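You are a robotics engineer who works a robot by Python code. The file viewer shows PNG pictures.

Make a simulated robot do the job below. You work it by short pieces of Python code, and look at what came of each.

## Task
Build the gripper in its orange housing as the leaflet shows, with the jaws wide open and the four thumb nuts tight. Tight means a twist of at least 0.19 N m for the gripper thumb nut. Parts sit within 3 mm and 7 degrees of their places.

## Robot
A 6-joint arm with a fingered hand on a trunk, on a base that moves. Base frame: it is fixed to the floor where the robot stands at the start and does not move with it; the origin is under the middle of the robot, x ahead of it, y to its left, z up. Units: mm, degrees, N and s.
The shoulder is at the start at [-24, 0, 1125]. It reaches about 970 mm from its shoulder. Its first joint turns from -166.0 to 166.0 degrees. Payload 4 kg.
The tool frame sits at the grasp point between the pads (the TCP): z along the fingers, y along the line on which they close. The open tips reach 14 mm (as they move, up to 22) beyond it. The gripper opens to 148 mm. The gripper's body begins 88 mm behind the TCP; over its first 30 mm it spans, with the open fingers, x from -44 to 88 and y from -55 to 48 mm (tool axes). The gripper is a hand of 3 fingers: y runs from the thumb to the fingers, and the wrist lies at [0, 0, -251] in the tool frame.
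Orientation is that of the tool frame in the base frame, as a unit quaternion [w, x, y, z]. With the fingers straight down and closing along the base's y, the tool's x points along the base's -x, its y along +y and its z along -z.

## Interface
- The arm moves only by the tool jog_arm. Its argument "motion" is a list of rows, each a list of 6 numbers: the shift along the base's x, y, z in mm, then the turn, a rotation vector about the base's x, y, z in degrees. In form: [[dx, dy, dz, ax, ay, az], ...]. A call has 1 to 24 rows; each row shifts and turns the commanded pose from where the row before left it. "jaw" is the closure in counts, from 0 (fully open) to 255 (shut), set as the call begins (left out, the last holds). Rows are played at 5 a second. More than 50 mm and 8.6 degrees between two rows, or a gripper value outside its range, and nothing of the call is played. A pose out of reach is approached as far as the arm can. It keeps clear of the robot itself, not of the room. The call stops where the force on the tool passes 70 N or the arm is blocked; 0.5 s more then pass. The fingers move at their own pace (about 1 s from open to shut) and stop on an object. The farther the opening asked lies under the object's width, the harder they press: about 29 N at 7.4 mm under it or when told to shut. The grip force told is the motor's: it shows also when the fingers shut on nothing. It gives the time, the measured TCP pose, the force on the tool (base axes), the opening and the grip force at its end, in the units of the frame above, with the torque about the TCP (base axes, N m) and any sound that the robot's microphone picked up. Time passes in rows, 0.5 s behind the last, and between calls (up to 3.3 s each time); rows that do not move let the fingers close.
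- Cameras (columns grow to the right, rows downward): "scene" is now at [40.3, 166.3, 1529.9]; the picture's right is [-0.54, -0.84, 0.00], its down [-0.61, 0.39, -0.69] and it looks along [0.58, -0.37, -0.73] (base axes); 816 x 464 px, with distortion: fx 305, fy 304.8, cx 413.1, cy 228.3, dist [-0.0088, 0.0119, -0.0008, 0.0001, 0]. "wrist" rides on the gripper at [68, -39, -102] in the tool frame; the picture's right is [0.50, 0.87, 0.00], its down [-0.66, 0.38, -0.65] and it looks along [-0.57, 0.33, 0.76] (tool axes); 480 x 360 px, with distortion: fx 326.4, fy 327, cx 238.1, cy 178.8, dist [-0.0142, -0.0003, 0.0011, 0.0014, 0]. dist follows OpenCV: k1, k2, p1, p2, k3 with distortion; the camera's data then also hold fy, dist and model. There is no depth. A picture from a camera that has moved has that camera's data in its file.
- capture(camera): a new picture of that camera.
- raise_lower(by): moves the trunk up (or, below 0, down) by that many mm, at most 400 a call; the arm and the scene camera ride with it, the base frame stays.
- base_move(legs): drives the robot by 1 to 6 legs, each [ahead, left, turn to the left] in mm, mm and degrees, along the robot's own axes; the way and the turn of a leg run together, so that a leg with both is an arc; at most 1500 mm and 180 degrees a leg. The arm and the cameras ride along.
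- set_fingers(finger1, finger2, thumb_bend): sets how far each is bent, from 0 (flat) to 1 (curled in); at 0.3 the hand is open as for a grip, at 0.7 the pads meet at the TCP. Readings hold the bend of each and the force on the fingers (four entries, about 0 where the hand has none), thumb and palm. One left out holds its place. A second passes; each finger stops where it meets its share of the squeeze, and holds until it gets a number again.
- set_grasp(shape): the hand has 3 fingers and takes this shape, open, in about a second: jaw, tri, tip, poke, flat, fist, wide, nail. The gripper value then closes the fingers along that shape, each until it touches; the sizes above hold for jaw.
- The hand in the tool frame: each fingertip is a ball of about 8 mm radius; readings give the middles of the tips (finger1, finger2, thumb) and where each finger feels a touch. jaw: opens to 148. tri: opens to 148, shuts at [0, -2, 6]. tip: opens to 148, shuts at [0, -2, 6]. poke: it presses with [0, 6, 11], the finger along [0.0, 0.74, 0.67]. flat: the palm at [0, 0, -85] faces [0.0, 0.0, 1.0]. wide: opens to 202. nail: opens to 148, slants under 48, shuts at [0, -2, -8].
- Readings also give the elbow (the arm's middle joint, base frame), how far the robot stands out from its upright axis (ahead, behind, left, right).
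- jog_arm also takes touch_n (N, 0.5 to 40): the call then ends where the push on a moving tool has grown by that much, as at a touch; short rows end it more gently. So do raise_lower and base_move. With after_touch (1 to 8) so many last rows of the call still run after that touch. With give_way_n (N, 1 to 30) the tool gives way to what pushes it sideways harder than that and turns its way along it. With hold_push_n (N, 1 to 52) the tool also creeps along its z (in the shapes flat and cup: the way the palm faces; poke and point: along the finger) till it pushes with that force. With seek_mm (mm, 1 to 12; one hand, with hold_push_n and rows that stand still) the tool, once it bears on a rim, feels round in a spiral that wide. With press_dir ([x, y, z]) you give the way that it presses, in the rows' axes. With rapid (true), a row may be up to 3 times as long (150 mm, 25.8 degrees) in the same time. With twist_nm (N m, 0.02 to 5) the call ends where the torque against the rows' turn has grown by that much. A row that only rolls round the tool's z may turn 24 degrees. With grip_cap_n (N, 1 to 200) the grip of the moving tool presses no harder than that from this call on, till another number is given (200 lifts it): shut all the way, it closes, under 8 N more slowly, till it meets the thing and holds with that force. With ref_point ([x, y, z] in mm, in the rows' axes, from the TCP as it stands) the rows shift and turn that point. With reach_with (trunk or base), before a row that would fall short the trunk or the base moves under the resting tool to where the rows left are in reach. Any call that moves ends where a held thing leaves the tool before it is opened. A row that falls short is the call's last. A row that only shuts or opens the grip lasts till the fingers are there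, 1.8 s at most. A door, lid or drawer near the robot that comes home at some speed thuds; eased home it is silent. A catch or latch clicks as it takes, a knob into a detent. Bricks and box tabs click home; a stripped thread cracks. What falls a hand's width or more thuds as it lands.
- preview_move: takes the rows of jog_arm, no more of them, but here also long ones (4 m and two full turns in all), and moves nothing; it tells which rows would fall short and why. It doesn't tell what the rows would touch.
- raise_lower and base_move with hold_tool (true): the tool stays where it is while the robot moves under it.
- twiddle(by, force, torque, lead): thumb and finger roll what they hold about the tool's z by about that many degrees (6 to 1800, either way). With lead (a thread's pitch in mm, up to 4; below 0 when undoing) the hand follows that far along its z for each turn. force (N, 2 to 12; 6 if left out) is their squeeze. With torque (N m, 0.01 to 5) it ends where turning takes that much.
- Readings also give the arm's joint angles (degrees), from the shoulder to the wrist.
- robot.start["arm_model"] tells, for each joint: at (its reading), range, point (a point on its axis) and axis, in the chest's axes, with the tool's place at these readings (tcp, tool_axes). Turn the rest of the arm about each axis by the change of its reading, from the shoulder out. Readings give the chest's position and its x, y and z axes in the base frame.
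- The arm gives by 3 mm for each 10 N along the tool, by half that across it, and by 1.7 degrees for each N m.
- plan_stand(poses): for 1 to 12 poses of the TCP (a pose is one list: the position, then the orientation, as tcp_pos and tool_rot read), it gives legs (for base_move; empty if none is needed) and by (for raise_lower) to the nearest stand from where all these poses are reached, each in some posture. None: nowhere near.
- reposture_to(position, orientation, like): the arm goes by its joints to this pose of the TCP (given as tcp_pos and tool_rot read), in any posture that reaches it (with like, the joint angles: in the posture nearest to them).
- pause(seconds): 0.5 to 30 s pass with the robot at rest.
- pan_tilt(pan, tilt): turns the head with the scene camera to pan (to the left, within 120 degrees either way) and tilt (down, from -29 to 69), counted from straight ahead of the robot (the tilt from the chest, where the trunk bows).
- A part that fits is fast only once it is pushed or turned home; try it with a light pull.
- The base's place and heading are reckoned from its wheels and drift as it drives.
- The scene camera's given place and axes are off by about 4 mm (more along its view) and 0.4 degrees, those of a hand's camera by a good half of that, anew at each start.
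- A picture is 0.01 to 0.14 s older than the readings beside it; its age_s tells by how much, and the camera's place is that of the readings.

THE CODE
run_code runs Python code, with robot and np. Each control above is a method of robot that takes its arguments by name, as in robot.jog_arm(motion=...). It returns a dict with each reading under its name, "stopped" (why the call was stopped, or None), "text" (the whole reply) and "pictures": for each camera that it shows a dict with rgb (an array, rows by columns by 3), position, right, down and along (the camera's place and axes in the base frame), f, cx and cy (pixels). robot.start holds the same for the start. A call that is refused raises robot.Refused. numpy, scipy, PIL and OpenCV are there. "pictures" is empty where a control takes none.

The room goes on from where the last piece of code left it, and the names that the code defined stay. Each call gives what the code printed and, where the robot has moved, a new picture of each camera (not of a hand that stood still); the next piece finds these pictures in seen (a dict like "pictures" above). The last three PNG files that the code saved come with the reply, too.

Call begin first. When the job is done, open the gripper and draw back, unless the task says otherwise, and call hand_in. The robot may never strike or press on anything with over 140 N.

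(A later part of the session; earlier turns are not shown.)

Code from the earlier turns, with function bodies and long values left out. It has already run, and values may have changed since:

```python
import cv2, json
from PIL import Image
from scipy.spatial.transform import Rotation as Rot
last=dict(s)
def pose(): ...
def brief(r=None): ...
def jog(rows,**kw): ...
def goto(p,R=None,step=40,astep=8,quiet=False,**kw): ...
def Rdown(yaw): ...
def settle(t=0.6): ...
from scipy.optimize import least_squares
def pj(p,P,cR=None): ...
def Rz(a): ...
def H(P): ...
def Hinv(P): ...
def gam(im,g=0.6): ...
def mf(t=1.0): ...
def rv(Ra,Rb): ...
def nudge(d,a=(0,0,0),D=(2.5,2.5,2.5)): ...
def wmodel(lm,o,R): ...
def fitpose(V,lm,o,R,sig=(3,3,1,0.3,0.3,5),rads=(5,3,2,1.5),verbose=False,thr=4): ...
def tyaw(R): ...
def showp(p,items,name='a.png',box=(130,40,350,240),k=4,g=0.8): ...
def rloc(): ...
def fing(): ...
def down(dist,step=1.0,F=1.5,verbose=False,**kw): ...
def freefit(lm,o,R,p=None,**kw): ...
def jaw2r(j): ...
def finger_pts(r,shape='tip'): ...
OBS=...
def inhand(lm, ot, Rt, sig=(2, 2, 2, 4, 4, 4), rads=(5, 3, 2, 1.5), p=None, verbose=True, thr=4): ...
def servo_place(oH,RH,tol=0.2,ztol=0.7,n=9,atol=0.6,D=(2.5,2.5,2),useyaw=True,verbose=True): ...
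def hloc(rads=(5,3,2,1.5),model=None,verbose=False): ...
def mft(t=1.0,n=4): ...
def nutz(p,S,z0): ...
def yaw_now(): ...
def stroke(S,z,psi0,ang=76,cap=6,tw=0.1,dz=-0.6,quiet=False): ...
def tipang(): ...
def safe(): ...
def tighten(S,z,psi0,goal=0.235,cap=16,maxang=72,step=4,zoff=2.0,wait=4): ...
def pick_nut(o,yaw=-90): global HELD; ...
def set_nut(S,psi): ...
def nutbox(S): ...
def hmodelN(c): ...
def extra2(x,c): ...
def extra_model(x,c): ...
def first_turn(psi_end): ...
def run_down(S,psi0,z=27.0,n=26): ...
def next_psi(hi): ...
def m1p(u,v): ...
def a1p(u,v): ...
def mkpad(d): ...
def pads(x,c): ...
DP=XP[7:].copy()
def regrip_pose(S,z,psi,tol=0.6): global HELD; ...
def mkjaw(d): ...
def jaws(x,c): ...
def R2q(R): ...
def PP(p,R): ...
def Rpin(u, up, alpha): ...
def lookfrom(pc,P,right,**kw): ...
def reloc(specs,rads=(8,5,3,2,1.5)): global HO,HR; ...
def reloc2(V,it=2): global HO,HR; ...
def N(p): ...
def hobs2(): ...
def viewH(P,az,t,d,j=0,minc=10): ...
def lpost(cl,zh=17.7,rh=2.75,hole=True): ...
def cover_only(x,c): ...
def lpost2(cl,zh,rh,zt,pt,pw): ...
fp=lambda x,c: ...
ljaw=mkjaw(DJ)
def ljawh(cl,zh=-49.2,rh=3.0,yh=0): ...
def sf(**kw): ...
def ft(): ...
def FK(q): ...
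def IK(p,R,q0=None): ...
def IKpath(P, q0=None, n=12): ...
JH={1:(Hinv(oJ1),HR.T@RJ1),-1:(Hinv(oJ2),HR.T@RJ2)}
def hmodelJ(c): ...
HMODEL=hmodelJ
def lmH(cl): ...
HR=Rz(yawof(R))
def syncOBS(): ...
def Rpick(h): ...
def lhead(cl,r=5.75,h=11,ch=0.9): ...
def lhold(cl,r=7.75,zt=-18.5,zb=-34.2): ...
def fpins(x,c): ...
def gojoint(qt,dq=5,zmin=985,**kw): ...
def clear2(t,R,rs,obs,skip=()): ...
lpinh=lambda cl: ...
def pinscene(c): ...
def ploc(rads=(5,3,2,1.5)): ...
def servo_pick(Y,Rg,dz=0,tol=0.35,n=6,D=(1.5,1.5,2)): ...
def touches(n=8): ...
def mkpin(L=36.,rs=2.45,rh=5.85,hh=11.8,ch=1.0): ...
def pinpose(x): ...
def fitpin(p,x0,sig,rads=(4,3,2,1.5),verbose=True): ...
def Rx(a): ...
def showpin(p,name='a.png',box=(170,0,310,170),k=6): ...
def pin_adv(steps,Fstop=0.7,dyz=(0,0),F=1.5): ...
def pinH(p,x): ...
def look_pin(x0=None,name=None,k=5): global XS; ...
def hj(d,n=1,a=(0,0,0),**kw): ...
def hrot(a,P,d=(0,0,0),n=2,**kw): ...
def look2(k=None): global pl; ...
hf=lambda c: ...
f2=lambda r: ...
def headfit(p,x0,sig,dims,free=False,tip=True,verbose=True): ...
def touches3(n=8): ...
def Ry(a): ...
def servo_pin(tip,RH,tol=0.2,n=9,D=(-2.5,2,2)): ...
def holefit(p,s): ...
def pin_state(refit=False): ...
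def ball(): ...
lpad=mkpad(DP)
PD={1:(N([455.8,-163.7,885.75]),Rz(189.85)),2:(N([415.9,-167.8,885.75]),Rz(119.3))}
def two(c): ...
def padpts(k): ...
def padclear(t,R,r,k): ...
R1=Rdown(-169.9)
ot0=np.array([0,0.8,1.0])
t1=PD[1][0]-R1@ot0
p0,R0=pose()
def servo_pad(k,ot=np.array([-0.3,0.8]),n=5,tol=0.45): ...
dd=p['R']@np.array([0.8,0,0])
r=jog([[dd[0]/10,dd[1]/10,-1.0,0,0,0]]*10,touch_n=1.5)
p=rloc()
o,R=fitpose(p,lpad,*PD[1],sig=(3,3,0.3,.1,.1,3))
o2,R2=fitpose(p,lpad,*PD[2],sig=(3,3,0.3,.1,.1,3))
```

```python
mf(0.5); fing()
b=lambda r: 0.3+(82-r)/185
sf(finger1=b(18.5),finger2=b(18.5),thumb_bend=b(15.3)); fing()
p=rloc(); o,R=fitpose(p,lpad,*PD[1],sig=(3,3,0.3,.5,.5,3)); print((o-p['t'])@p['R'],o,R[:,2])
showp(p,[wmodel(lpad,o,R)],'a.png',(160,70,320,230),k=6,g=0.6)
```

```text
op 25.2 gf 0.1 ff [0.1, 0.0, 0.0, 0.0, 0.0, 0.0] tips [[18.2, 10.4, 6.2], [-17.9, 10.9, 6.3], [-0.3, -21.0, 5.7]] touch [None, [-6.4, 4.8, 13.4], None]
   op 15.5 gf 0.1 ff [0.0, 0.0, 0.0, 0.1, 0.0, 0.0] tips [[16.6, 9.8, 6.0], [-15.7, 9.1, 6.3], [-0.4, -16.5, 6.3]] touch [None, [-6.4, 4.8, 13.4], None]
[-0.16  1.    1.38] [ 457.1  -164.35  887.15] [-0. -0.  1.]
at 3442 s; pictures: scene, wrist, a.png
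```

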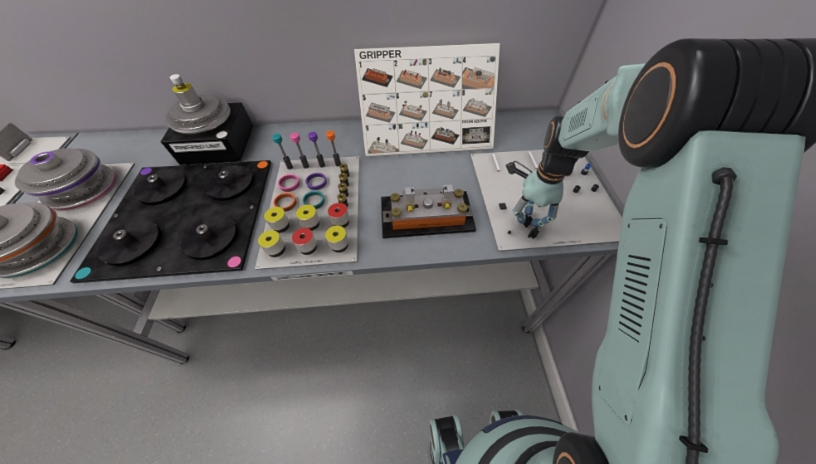

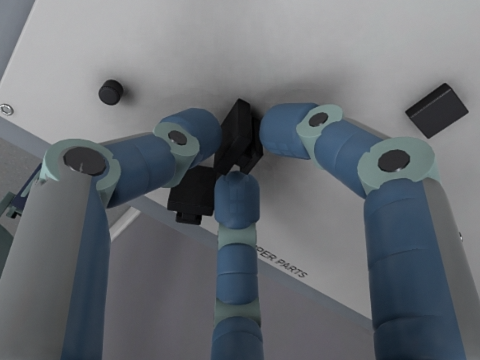

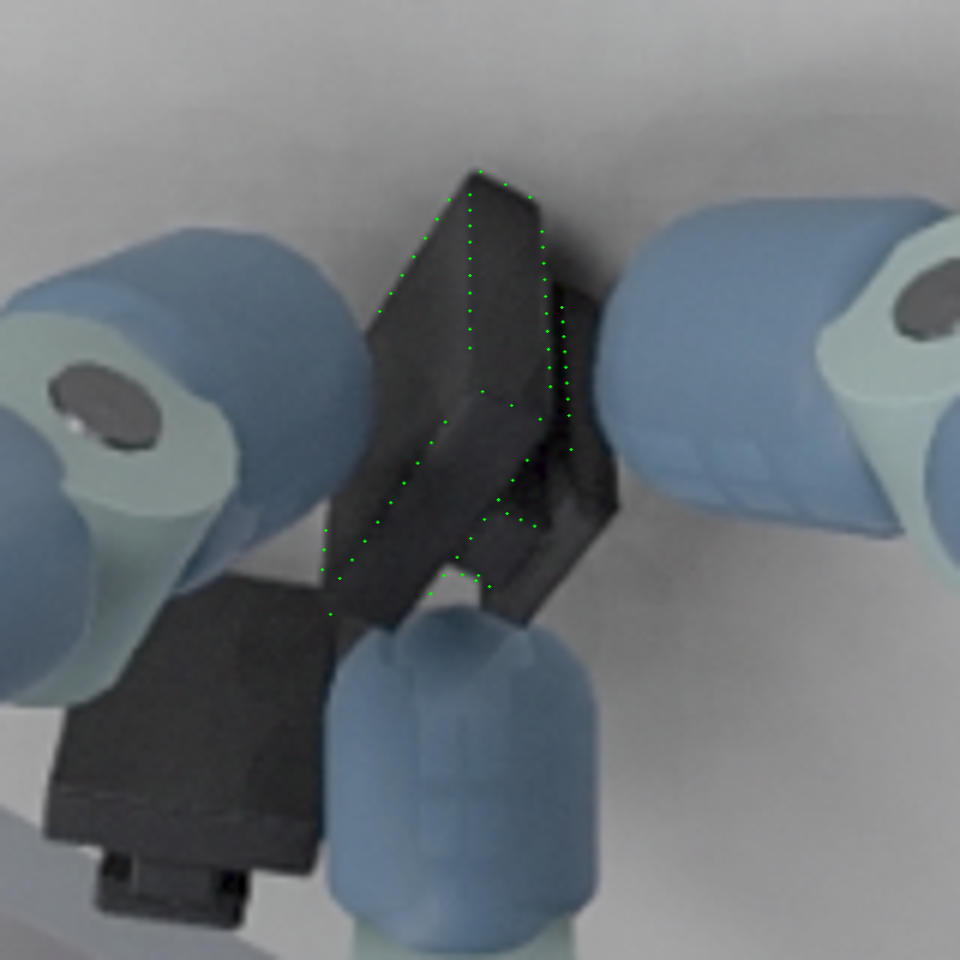

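```python
sf(finger1=b(9),finger2=b(9),thumb_bend=b(6)); fing()
p=rloc(); o,R=fitpose(p,lpad,o,R,sig=(3,3,0.3,3,3,3)); print((o-p['t'])@p['R'],o,R[:,2])
showp(p,[wmodel(lpad,o,R)],'a.png',(160,70,320,230),k=6,g=0.6); print(mf())
```

```text
   op 8.1 gf 3.9 ff [1.6, 1.9, 0.0, 0.0, 4.0, 0.1] tips [[14.6, 9.3, 6.4], [-14.6, 8.6, 7.3], [-0.5, -10.8, 6.6]] touch [[10.0, 2.5, 7.5], [-11.3, 4.6, 7.1], [0.9, -4.2, 6.3]]
[-1.09 -4.72  2.63] [ 456.37 -159.71  887.2 ] [-0.08  0.21  0.97]
[-0.56  0.37  1.9 ]
at 3445 s; pictures: scene, wrist, a.png
```

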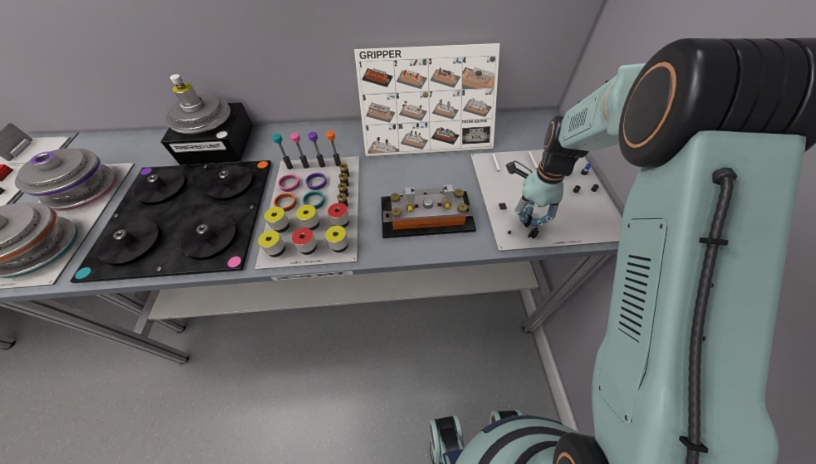

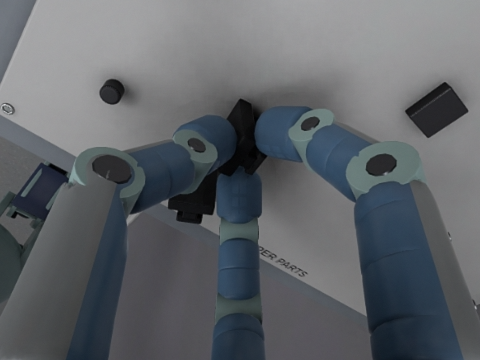

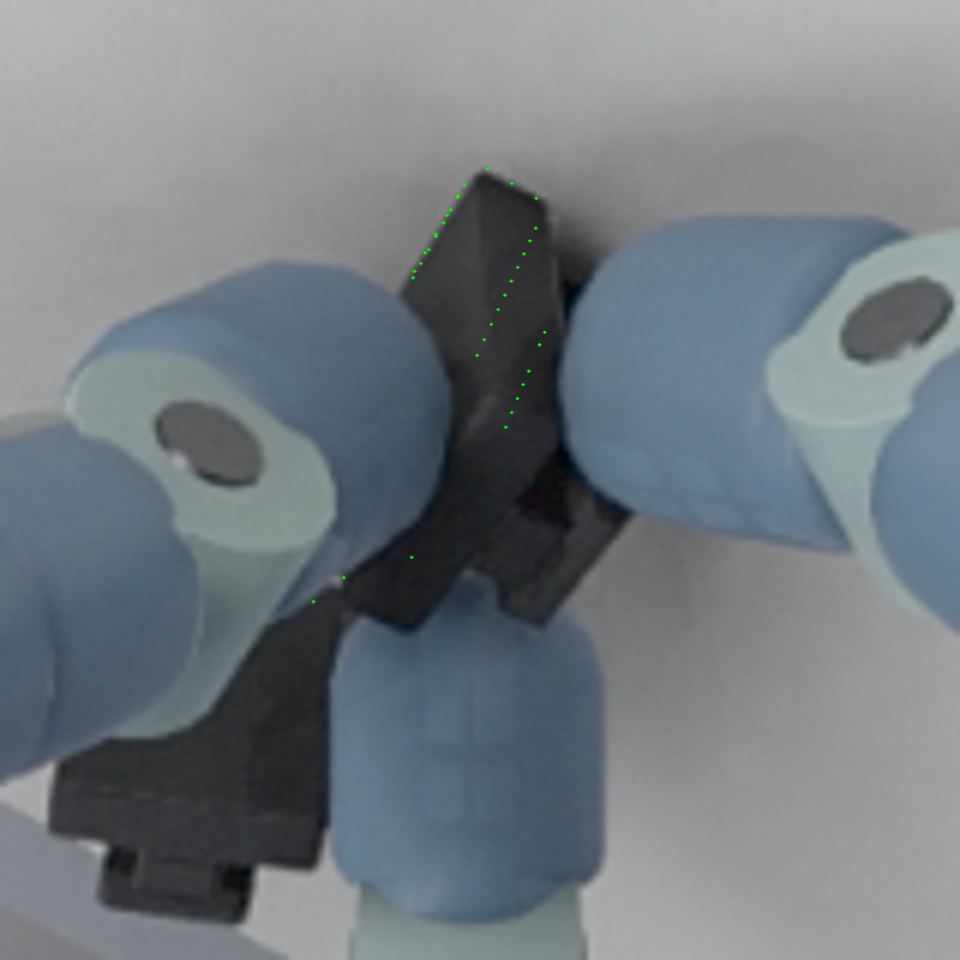

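```python
r=jog([[0,0,2,0,0,0]]*3+[[0,0,8,0,0,0]]*6); brief(r); fing(); settle()
ps=[rloc() for i in range(4)]
p=ps[0]; avg=np.mean([q['rgb'].astype(float) for q in ps],0)
im=np.clip(avg[90:200,190:290]*2.6,0,255).astype(np.uint8)
Image.fromarray(im).resize((900,990),Image.BICUBIC).save('a.png')
```

```text
t 3446.8 p [ 459. -164.  942.] z [-0.004, -0.0, -1.0] y [0.197, -0.98, -0.0] F [-0.2, 0.8, 1.0] T [0.01, -0.02, 0.0] op 8.1 gf 3.9 stop None
   op 8.1 gf 3.9 ff [2.0, 2.1, 0.0, 0.0, 4.0, 0.0] tips [[14.6, 9.3, 6.4], [-13.9, 9.3, 7.6], [-0.1, -9.2, 5.9]] touch [[10.6, 3.9, 7.2], [-10.9, 4.1, 7.5], [-0.4, -3.3, 6.8]]
at 3447 s; pictures: scene, wrist, a.png
```

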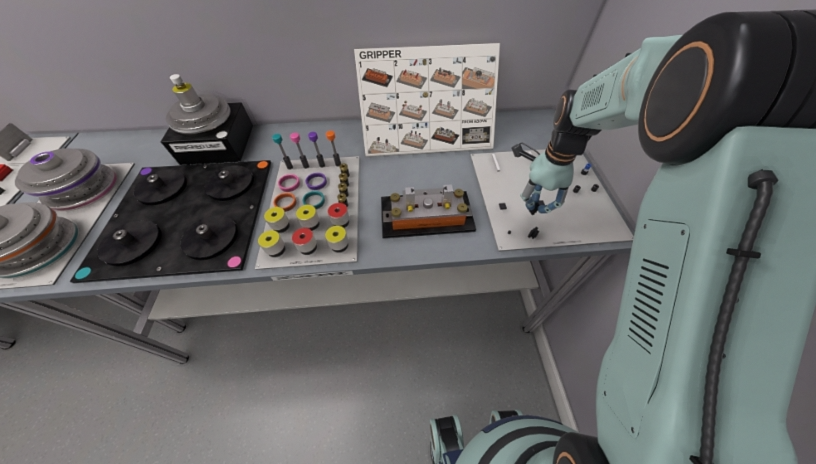

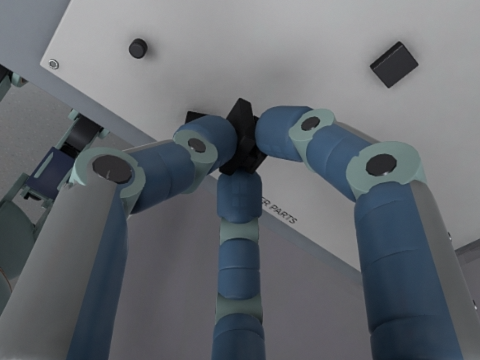

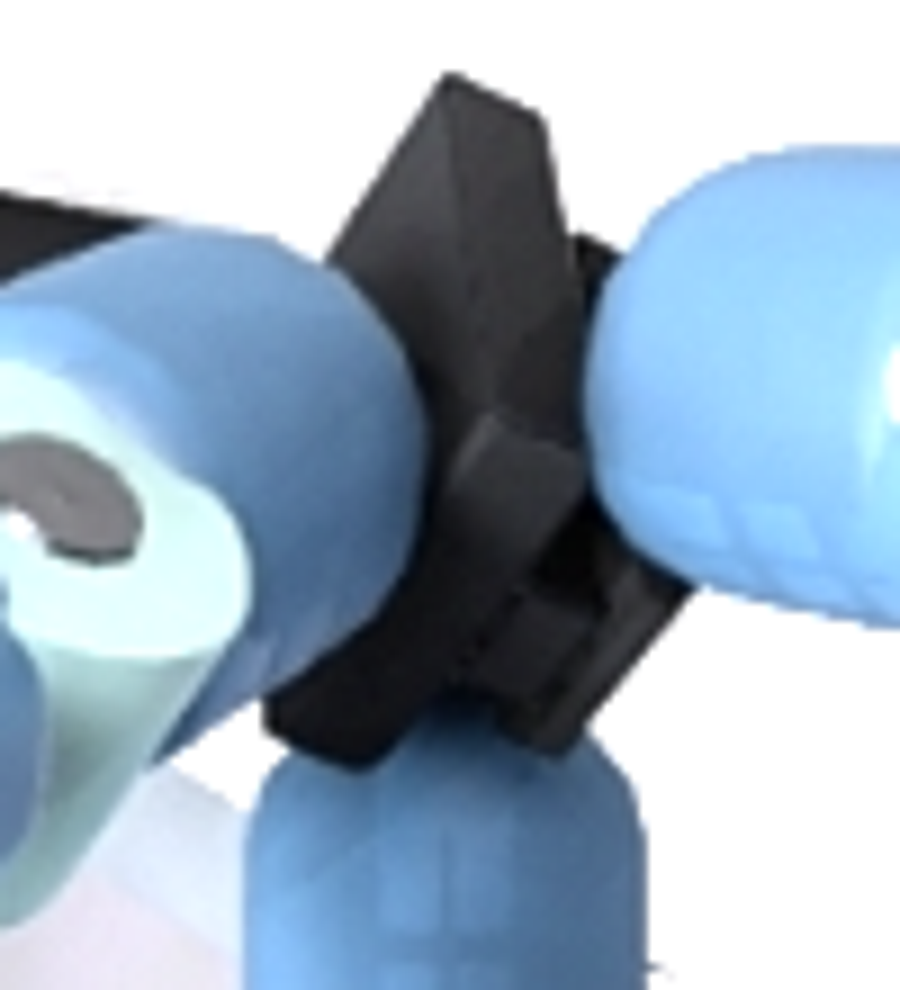

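```python
W_,T__,Hh_=DP[:3]
cor=np.array([[-W_/2,-T__,-Hh_],[-W_/2,0,-Hh_],[-W_/2,-T__,0],[W_/2,-T__,0],[W_/2,0,0]])
uvm=np.array([[447,70],[540,115],[492,412],[265,728],[365,775]])/9+[190,90]-0.444
RT0=np.diag([-1.,1,-1])
def cornerfit(p,cor,uvm,ot,Rt,sig=(1,2,0.7,6,6,6)):
    P=lambda x:(ot+x[:3],Rot.from_rotvec(np.radians(x[3:])).as_matrix()@Rt)
    f=lambda x:np.r_[(pj(p,(cor@P(x)[1].T+P(x)[0])@p['R'].T+p['t'])-uvm).ravel(),0.3*x/np.array(sig)]
    s=least_squares(f,np.zeros(6)); print(s.x,f(s.x)[:-6].round(2)); return P(s.x)
ot,Rt=cornerfit(p,cor,uvm,np.array([0,2.,1.6]),RT0)
def padmask(p,ot,Rt):
    # only the thumb and finger 1 lie in front of the held pad
    hsv=cv2.cvtColor(p['rgb'],cv2.COLOR_RGB2HSV)
    m=((hsv[...,0]>98)&(hsv[...,0]<114)&(hsv[...,1]>80)&(hsv[...,2]>40)).astype(np.uint8)
    m=cv2.morphologyEx(m,cv2.MORPH_OPEN,np.ones((3,3),np.uint8)); m[167:,215:270]=0
    return cv2.dilate(m,np.ones((5,5),np.uint8))>0
def bright(p,g=0.55):
    q=dict(p); q.pop('sm',None); q['rgb']=p['rgb']; return q
def fit_pad(p,ot,Rt,sig=(1,1.5,0.5,4,4,4),rads=(2.5,2,1.5),verbose=False):
    q=dict(p); q['mask']=padmask(p,ot,Rt)
    q,ot2,Rt2,f=inhand(lpad,ot,Rt,sig=sig,rads=rads,p=q,verbose=verbose,thr=2.5); return q,ot2,Rt2,f
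for q in ps:
    q2,o2,R2,f=fit_pad(q,ot,Rt); print(o2,rv(R2,RT0))
showp(q2,[f],'a.png',(190,90,290,200),k=9,g=0.5)
```

```text
[-0.78  1.99  2.48  4.87  0.21  0.87] [-0.41 -0.48  0.57  0.19  0.21 -0.34 -0.82  0.61  0.45  0.14]
[-1.02  3.97  4.12] [ 4.22  1.32 -1.33]
[-0.97  4.    4.  ] [ 4.39  1.28 -1.29]
[-0.99  3.95  4.06] [ 4.25  1.26 -1.1 ]
[-1.    3.93  4.02] [ 4.25  1.27 -0.99]
at 3447 s; pictures: a.png
```

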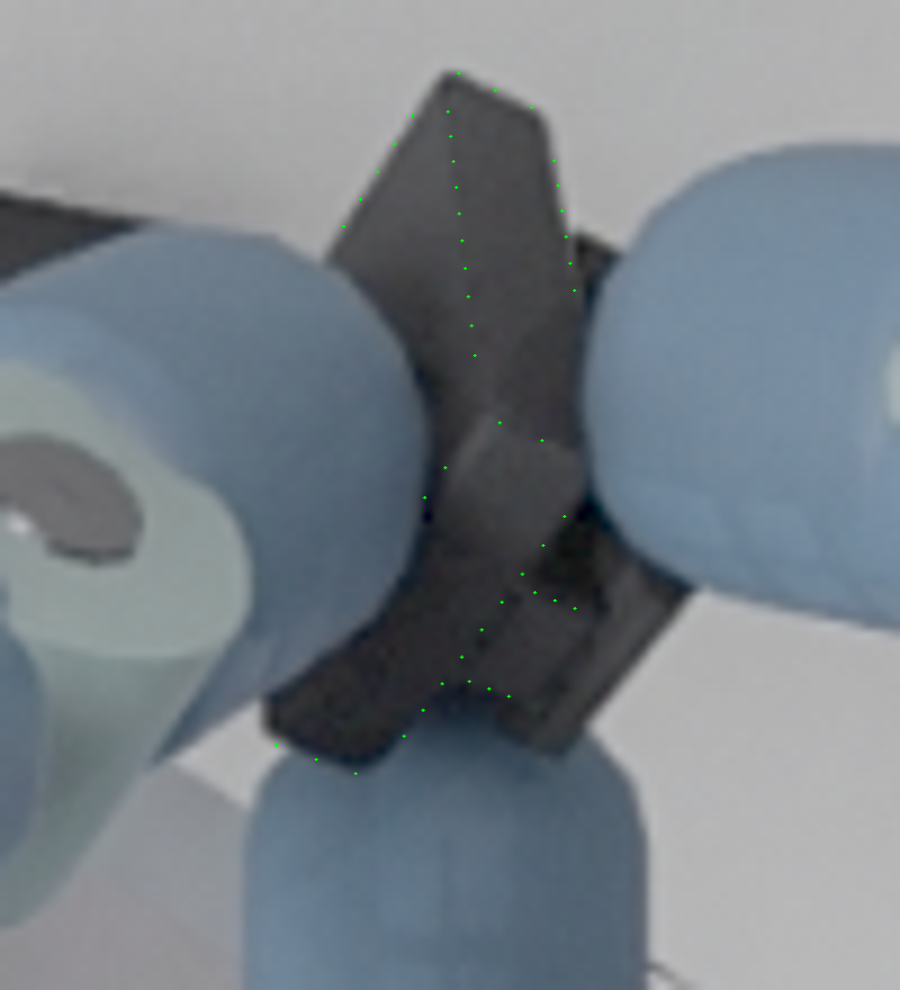

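```python
HULL=np.array([[x,y,z] for z in (0,-Hh_) for x,y in [(-W_/2,-T__),(W_/2,-T__),(-W_/2,0),(W_/2,0),(-6.4,8.2),(6.4,8.2)]])
def fit_pad2(p,ot,Rt,z0,zs=0.12,rads=(2.5,2,1.5)):
    ray=ot-np.array([68,-39,-102.]); ot=ot+ray/ray[2]*(z0-ot[2])
    return fit_pad(p,ot,Rt,sig=(1,1.5,zs,4,4,4),rads=rads)
q2,o2,R2,f=fit_pad2(ps[0],o2,R2,3.0); print(o2,rv(R2,RT0))
q2,o2,R2,f=fit_pad2(ps[0],o2,R2,3.0,zs=0.03); print(o2,rv(R2,RT0))
HELD=(lpad,o2,R2); FRONT=None
def padtarget(s,h,dy=0,dx=0):
    # pad pose (housing frame) with its bottom h above the jaw's top
    o,R=JH[s]; return o+R@np.array([dx,11.38+dy,h+Hh_]), R@Rz(180)
oH,RH=padtarget(-1,25); print(oH,JH)
Rg=HR@RH@HELD[2].T; tg=H(oH)-Rg@HELD[1]; print(tg,tyaw(Rg),Rg[:,2])
p0,R0=pose(); goto([p0[0],p0[1],tg[2]+10],None,step=20,quiet=True)
goto(tg+[0,0,10],Rg,step=25); goto(tg,Rg,step=5,quiet=True); settle(); fing()
p=hloc(); print(p['dv'])
q2,o2,R2,f=fit_pad2(p,HELD[1],HELD[2],3.0,zs=0.03); print(o2,rv(R2,RT0))
showp(p,[HMODEL,f],'a.png',(100,0,380,240),k=4,g=0.7)
```

```text
[-0.39  3.57  3.03] [ 3.98  0.97 -1.37]
[-0.37  3.55  3.  ] [ 3.95  0.97 -1.41]
[  0.54 -35.64 121.9 ] {1: (array([ 0.6 , 46.76, 68.07]), array([[-1.,  0.,  0.],
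       [-0., -1.,  0.],
       [ 0.,  0.,  1.]])), -1: (array([  0.53, -47.33,  67.91]), array([[ 1.  , -0.  ,  0.  ],
       [ 0.  ,  1.  ,  0.01],
       [-0.  , -0.01,  1.  ]]))}
[ 504.96   65.18 1027.56] 178.54981993511794 [-0.02 -0.07 -1.  ]
t 3451.3 p [ 503.4   64.8 1037. ] z [-0.023, -0.074, -0.997] y [-0.025, -0.997, 0.074] F [0.0, -0.4, 0.1] T [0.01, 0.01, 0.01] op 8.1 gf 4.2 stop None
   op 8.1 gf 4.3 ff [2.1, 2.1, 0.0, 0.1, 3.9, 0.0] tips [[14.6, 9.3, 6.4], [-13.9, 9.3, 7.6], [-0.1, -9.2, 5.9]] touch [[10.5, 3.6, 6.5], [-11.0, 4.0, 5.9], [-0.3, -2.4, 7.3]]
[-0.12  0.32  1.58  0.   -0.11  0.11]
[-0.36  3.56  3.  ] [ 3.96  1.04 -1.42]
at 3453 s; pictures: scene, wrist, a.png
```

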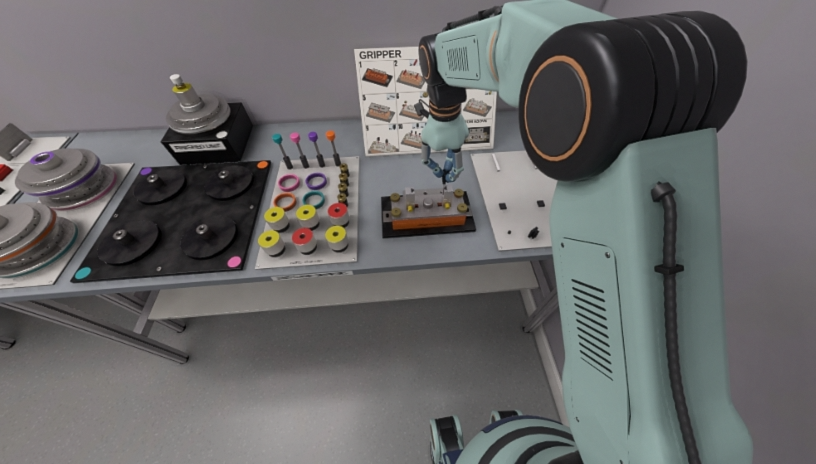

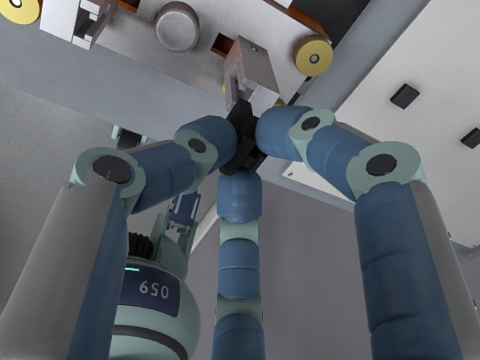

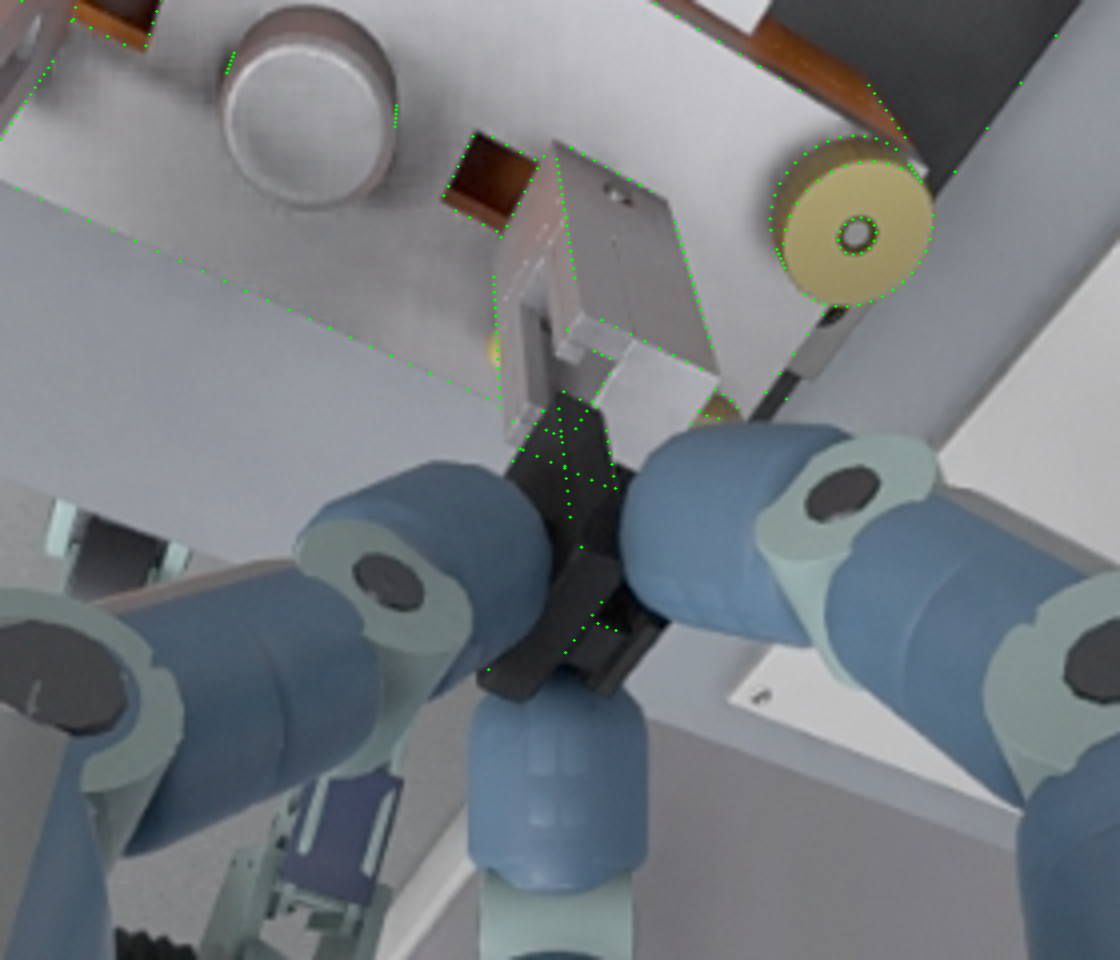

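```python
q=dict(p); q['mask']=p['mask2']
oj,Rj=fitpose(q,ljaw,H(JH[-1][0]),HR@JH[-1][1],sig=(1,1,0.1,.3,.3,1),rads=(2,1.5)); print(Hinv(oj),rv(HR.T@Rj,JH[-1][1]))
HELD=(lpad,o2,R2)
oH,RH=padtarget(-1,4,dy=0.3)
hj([0,0,-17],6); settle()
p=servo_place(oH,RH,tol=0.25,D=(2,2,2))
q2,o2,R2,f=fit_pad2(p,HELD[1],HELD[2],3.0,zs=0.03); print(o2,rv(R2,RT0))
q=dict(p); q['mask']=p['mask2']
oj,Rj=fitpose(q,ljaw,H(JH[-1][0]),HR@JH[-1][1],sig=(1,1,0.1,.3,.3,1),rads=(2,1.5)); print(Hinv(oj),rv(HR.T@Rj,JH[-1][1]))
showp(q,[HMODEL],'b.png',(100,0,380,240),k=4,g=0.7)
showp(q2,[f],'a.png',(190,60,310,190),k=8,g=0.6)
```

```text
[  0.45 -47.48  67.87] [ 0.1  -0.06 -0.17]
 place err [0.2  0.06 0.62] ang [-0.22 -0.06  0.04] [1.16, 0.21]
[-0.38  3.59  3.  ] [ 4.09  0.96 -1.5 ]
[  0.36 -47.65  67.92] [ 0.31 -0.18 -0.27]
at 3456 s; pictures: scene, wrist, b.png, a.png
```

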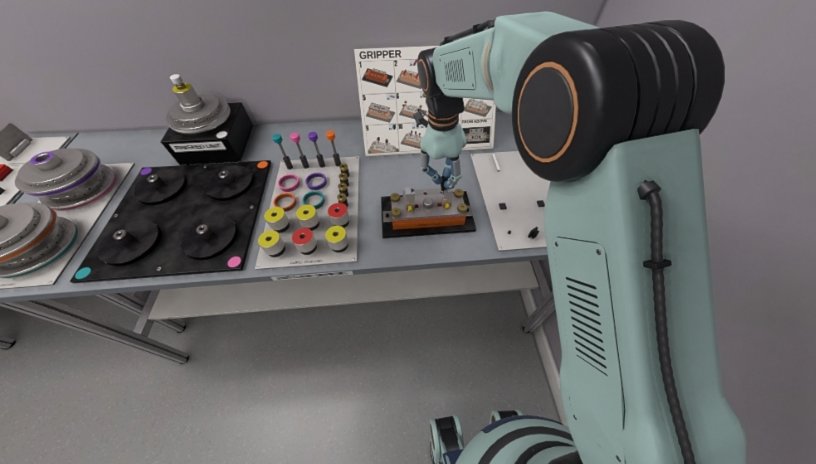

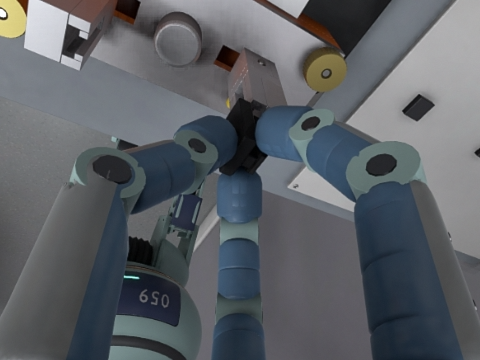

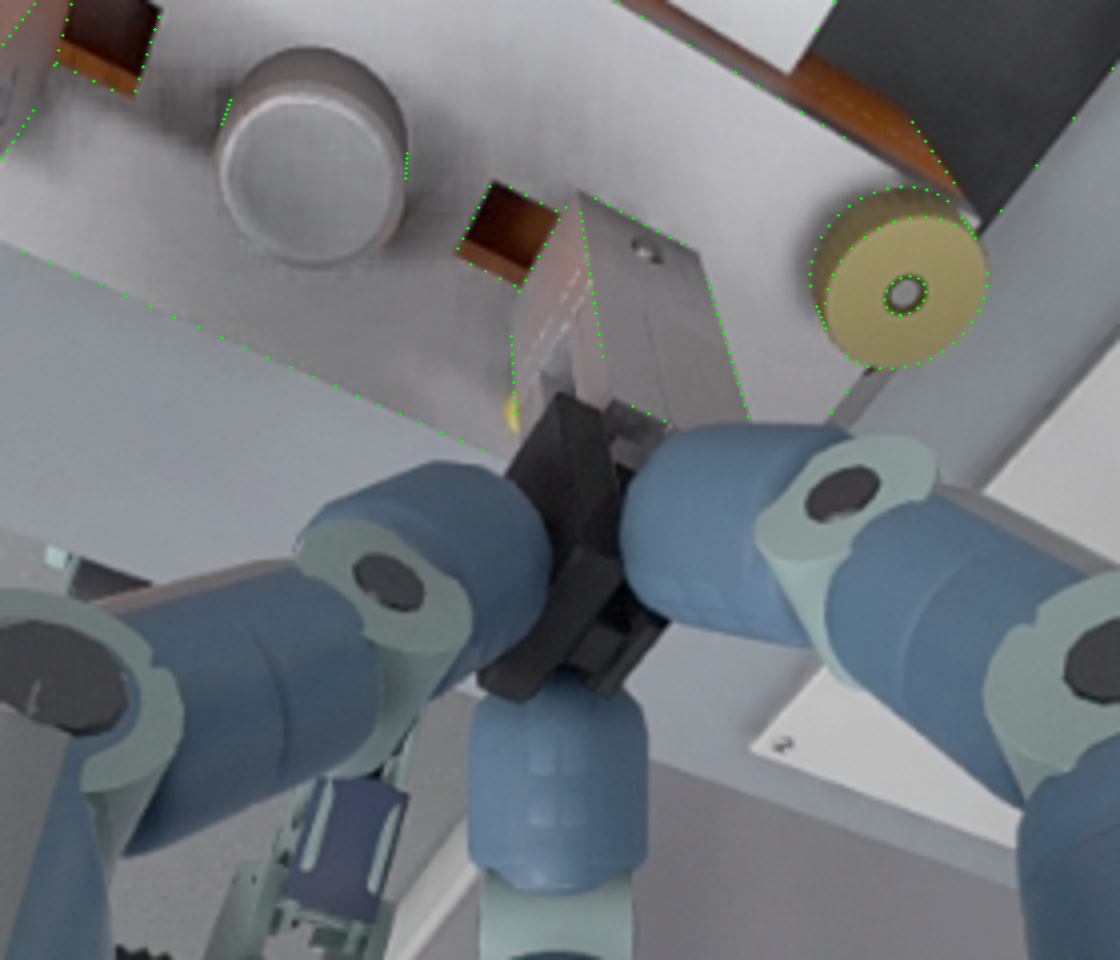

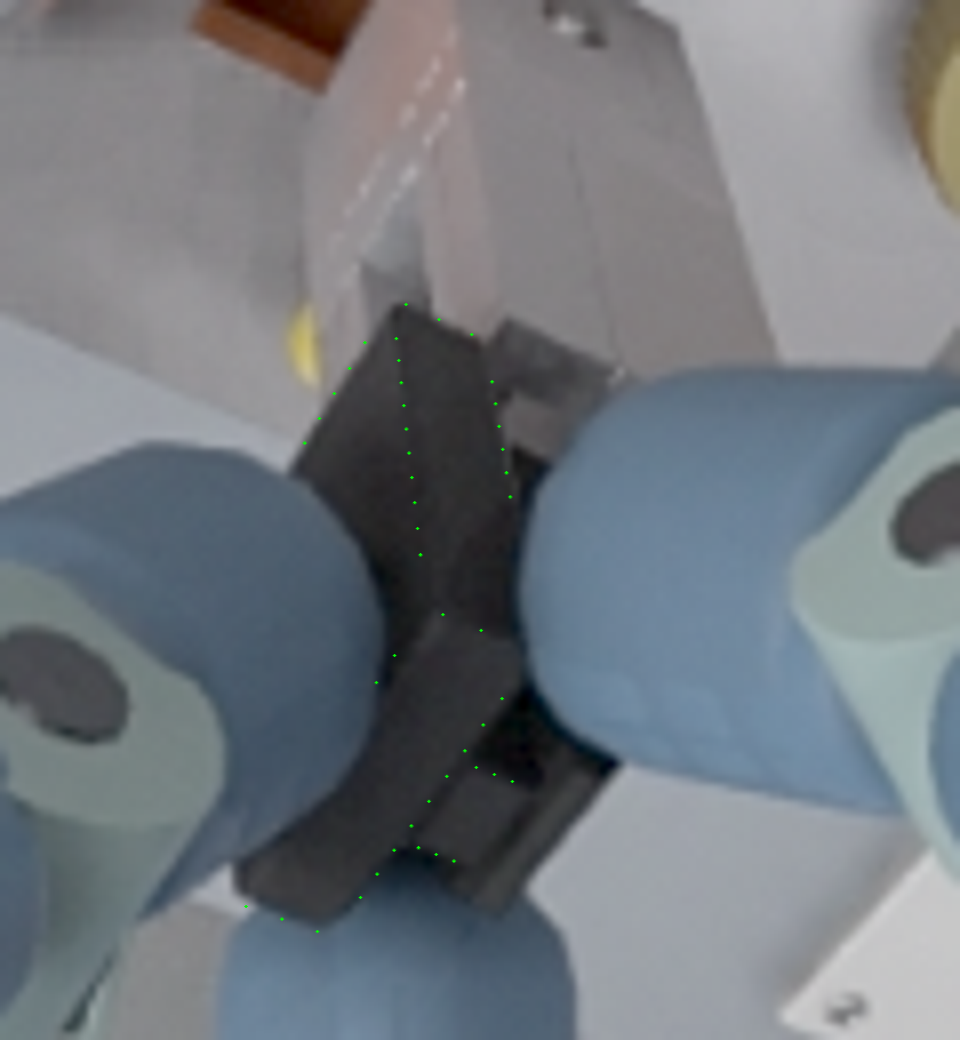

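```python
JH[-1]=(np.array([0.45,-47.5,67.9]),JH[-1][1]); HELD=(lpad,o2,R2)
def padstate(s,z0=3.0,free=False):
    p=hloc(); q2,o2,R2,f=fit_pad2(p,HELD[1],HELD[2],z0,zs=0.03)
    oj,Rj=JH[s]; oH=Hinv(p['t']+p['R']@o2); RH=HR.T@p['R']@R2; bot=Rj.T@(oH+RH@np.array([0,0,-Hh_])-oj)-[0,11.38,0]
    print('  bottom in jaw',bot,'tilt',rv(Rj.T@RH,Rz(180)),'in hand',o2,rv(R2,RT0),'ff',[last['finger forces'][i] for i in (0,1,4)])
    return q2,f,bot
F0=mf(); print(F0)
for n in (2,2,2,2):
    r=jog([[0,0,-1,0,0,0]]*n,touch_n=2.0); Fm=mf()-F0; print('F',Fm,r['stopped']); q2,f,bot=padstate(-1)
    if Fm[2]>0.7 or r['stopped']: break
showp(q2,[f],'a.png',(190,60,310,190),k=8,g=0.6)
```

```text
[ 0.   -0.2   0.07]
F [-0.13  0.38 -0.07] None
  bottom in jaw [-0.1   1.99  1.79] tilt [ 5.   -0.41 -0.49] in hand [-0.55  4.51  3.  ] [ 8.7   1.45 -1.01] ff [1.5, 1.6, 3.1]
  >> stopped in row 2: the force on the tool changed by as much as was asked; the commanded pose now lies on the row's line, as far along as the tool got
F [0.11 0.06 0.75] stopped in row 2: the force on the tool changed by as much as was asked; the commanded pose now lies on the row's line, as far along as the tool got
  bottom in jaw [-0.39  1.8   1.02] tilt [ 3.99 -1.08 -1.53] in hand [-1.12  4.49  3.  ] [7.75 2.12 0.09] ff [1.5, 1.7, 2.8]
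at 3461 s; pictures: scene, wrist, a.png
```

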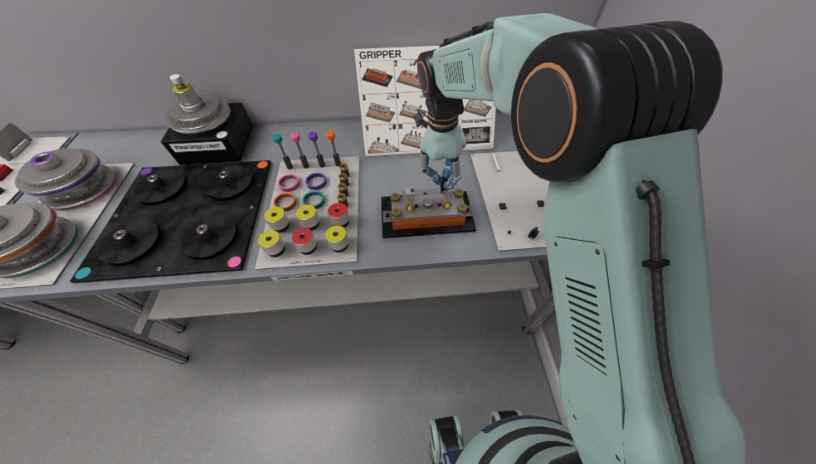

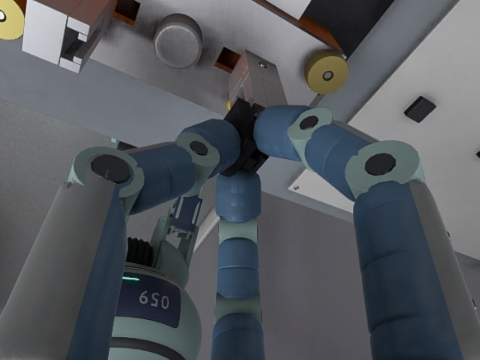

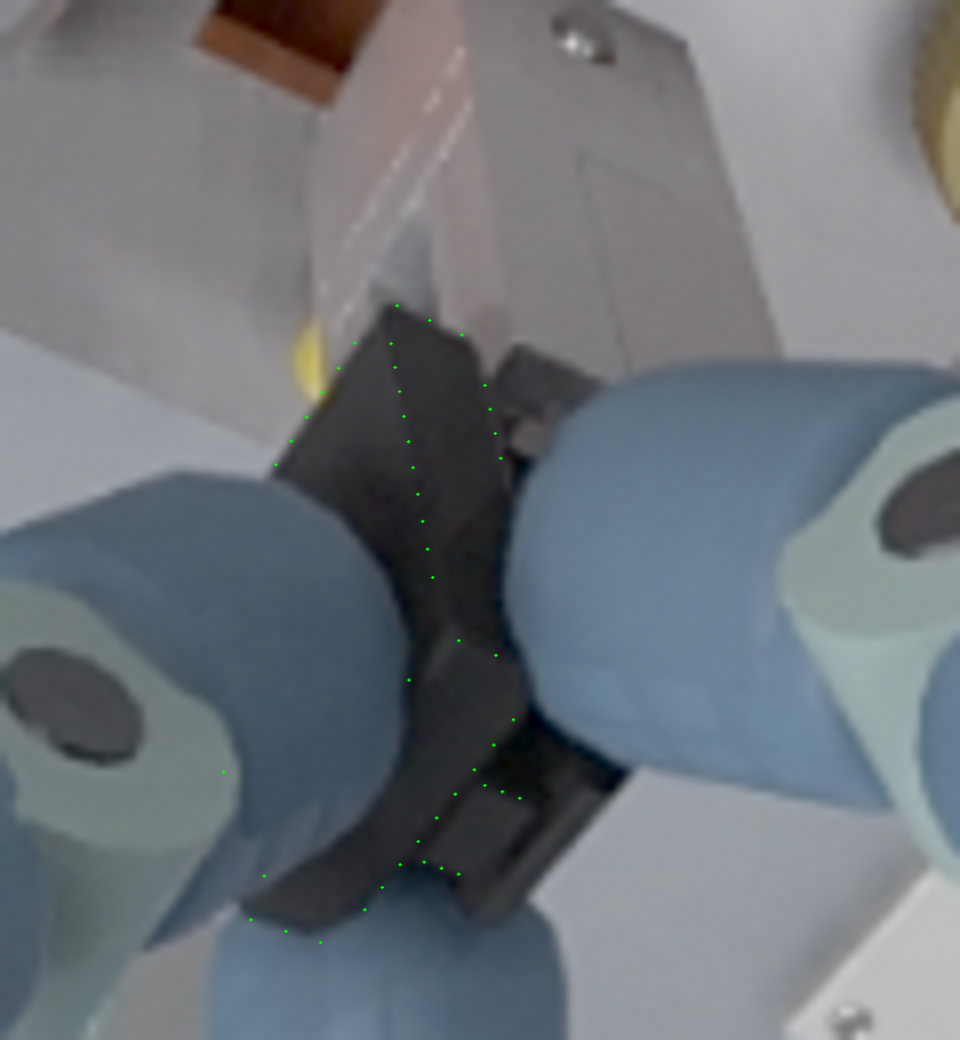

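```python
print(mf()-F0); fing()
ps=[hloc() for i in range(3)]
for z0 in (3,4,5):
    q2,o3,R3,f=fit_pad2(ps[0],np.array([-1.1,4.5,3]),Rot.from_rotvec(np.radians([7.7,2,0])).as_matrix()@RT0,z0,zs=0.03)
    p=ps[0]; oj,Rj=JH[-1]; oH=Hinv(p['t']+p['R']@o3); RH=HR.T@p['R']@R3; bot=Rj.T@(oH+RH@np.array([0,0,-Hh_])-oj)-[0,11.38,0]
    print(z0,o3,rv(R3,RT0),'bot',bot,rv(Rj.T@RH,Rz(180)))
q2,o3,R3,f=fit_pad(ps[0],o3,R3,sig=(3,3,3,4,4,4),verbose=True)
avg=np.mean([q['rgb'].astype(float) for q in ps],0)
Image.fromarray(gam(avg[70:190,195:295].astype(np.uint8),0.55)).resize((1000,1200),Image.BICUBIC).save('a.png')
```

```text
[-0.28  0.06  0.41]
   op 6.3 gf 3.2 ff [1.5, 1.6, 0.0, 0.1, 2.7, 0.0] tips [[14.0, 8.2, 6.4], [-14.7, 8.5, 6.7], [-0.1, -7.0, 4.8]] touch [[10.9, 4.6, 6.7], [-11.4, 3.5, 5.8], [0.7, -1.9, 5.5]]
3 [-1.09  4.53  3.  ] [7.86 2.01 0.1 ] bot [-0.43  1.81  1.01] [ 4.12 -0.99 -1.56]
4 [-1.78  5.01  4.  ] [8.41 2.46 0.26] bot [-0.91  1.55  0.09] [ 4.66 -1.46 -1.72]
5 [-2.52  5.45  5.  ] [ 8.78  3.34 -0.04] bot [-1.24  1.26 -0.84] [ 5.03 -2.33 -1.39]
  med|res| [0.16] n [40]
 in hand [-2.01  5.14  4.28] rot vs before [-0.27 -0.54  0.14] part z in tool [-0.049, 0.148, -0.988]
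at 3462 s; pictures: scene, wrist, a.png
```

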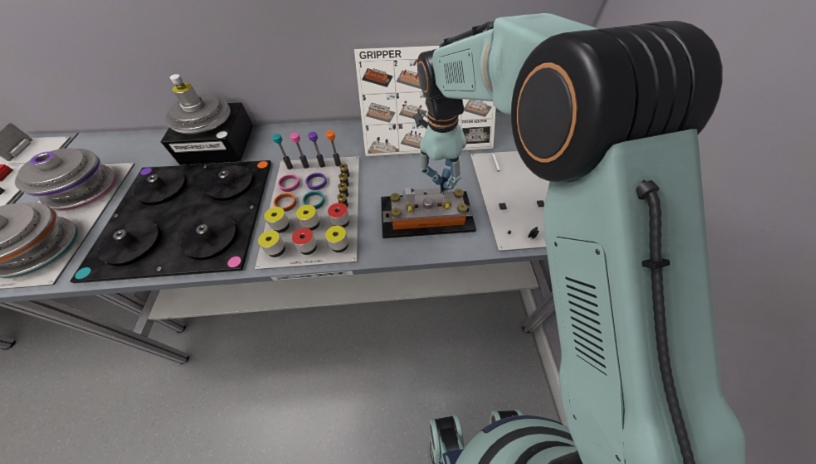

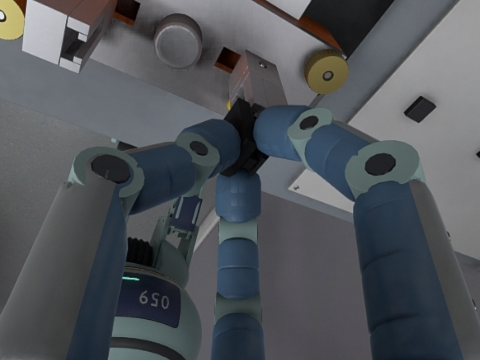

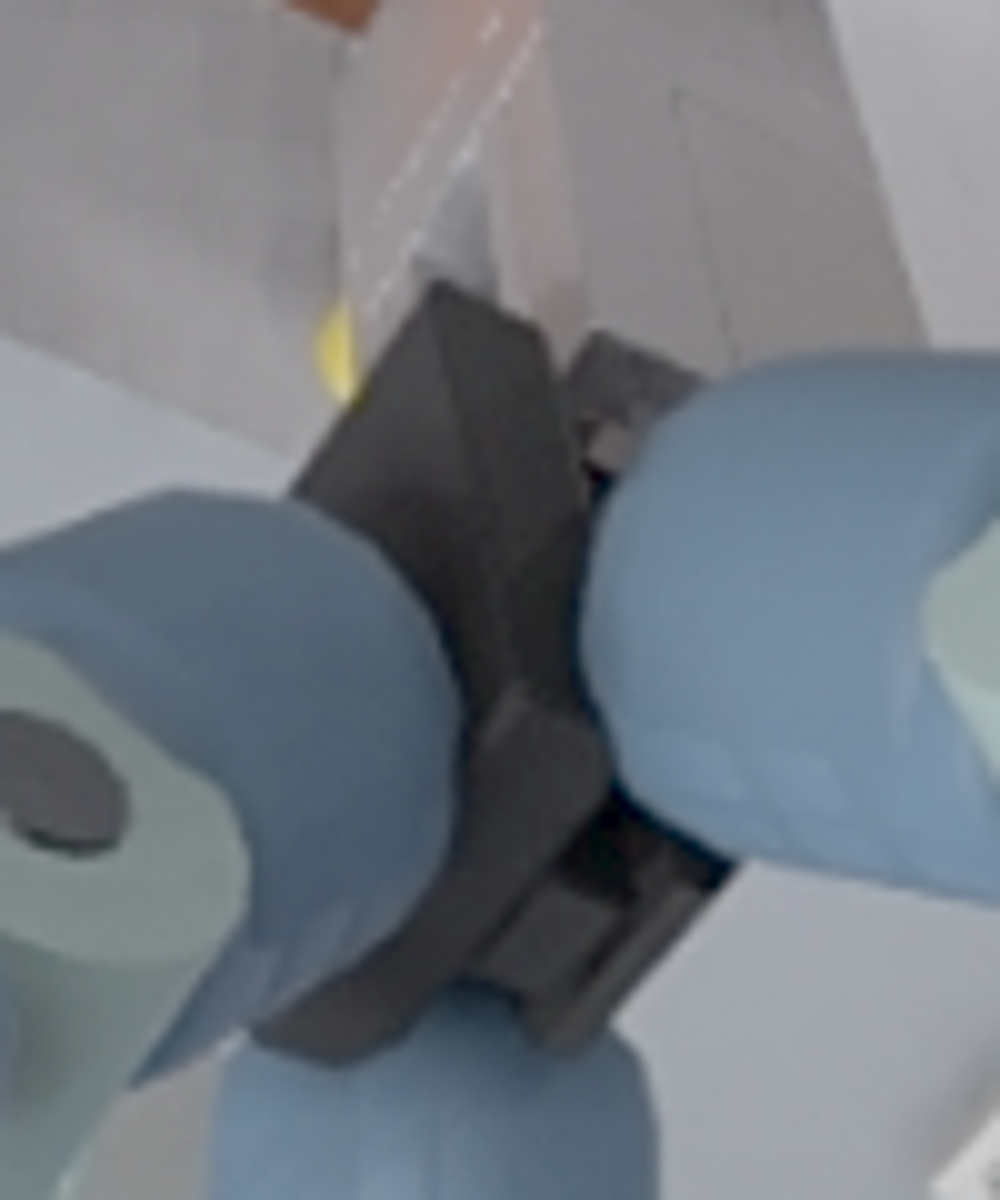

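```python
Z0=3.4
q2,o3,R3,f=fit_pad2(ps[0],o3,R3,Z0,zs=0.03); HELD=(lpad,o3,R3)
jog([[0,0,1.5,0,0,0]]*3); settle(); fing()
q2,f,bot=padstate(-1,Z0)
def reheld(z0):
    global HELD
    L=[fit_pad2(rloc(),HELD[1],HELD[2],z0,zs=0.03)[1:3] for i in range(3)]
    HELD=(lpad,np.mean([l[0] for l in L],0),Rot.from_matrix([l[1] for l in L]).mean().as_matrix()); print(' held',HELD[1],rv(HELD[2],RT0))
reheld(Z0)
oH,RH=padtarget(-1,3,dy=0.2)
p=servo_place(oH,RH,tol=0.25,D=(1.5,1.5,2)); fing()
reheld(Z0); q2,f,bot=padstate(-1,Z0)
showp(q2,[f],'a.png',(190,60,310,190),k=8,g=0.6)
```

```text
op 6.3 gf 3.2 ff [1.6, 1.6, 0.1, 0.1, 2.8, 0.0] tips [[14.0, 8.2, 6.4], [-14.7, 8.5, 6.7], [-0.1, -7.0, 4.8]] touch [[9.7, 4.2, 6.7], [-10.8, 3.3, 6.2], [0.4, -2.6, 5.5]]
  bottom in jaw [-0.52  2.32  5.41] tilt [ 5.45 -1.37 -1.48] in hand [-1.31  4.68  3.4 ] [9.26 2.36 0.05] ff [1.6, 1.6, 2.8]
 held [-1.28  4.74  3.4 ] [9.45 2.33 0.16]
 place err [ 0.22  0.   -0.28] ang [-0.   -0.05 -0.  ] [1.38, 0.6, 0.45, 0.22]
   op 6.3 gf 2.9 ff [1.5, 1.6, 0.0, 0.0, 2.7, 0.1] tips [[14.0, 8.2, 6.4], [-14.7, 8.5, 6.7], [-0.1, -7.0, 4.8]] touch [[10.5, 5.1, 7.1], [-10.8, 4.4, 5.5], [-0.2, -2.3, 6.4]]
 held [-1.27  4.97  3.4 ] [ 9.85  2.49 -0.68]
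  bottom in jaw [-0.24  0.21  3.33] tilt [0.56 0.11 0.56] in hand [-1.26  5.01  3.4 ] [ 9.99  2.33 -0.41] ff [1.5, 1.6, 2.7]
at 3468 s; pictures: scene, wrist, a.png
```

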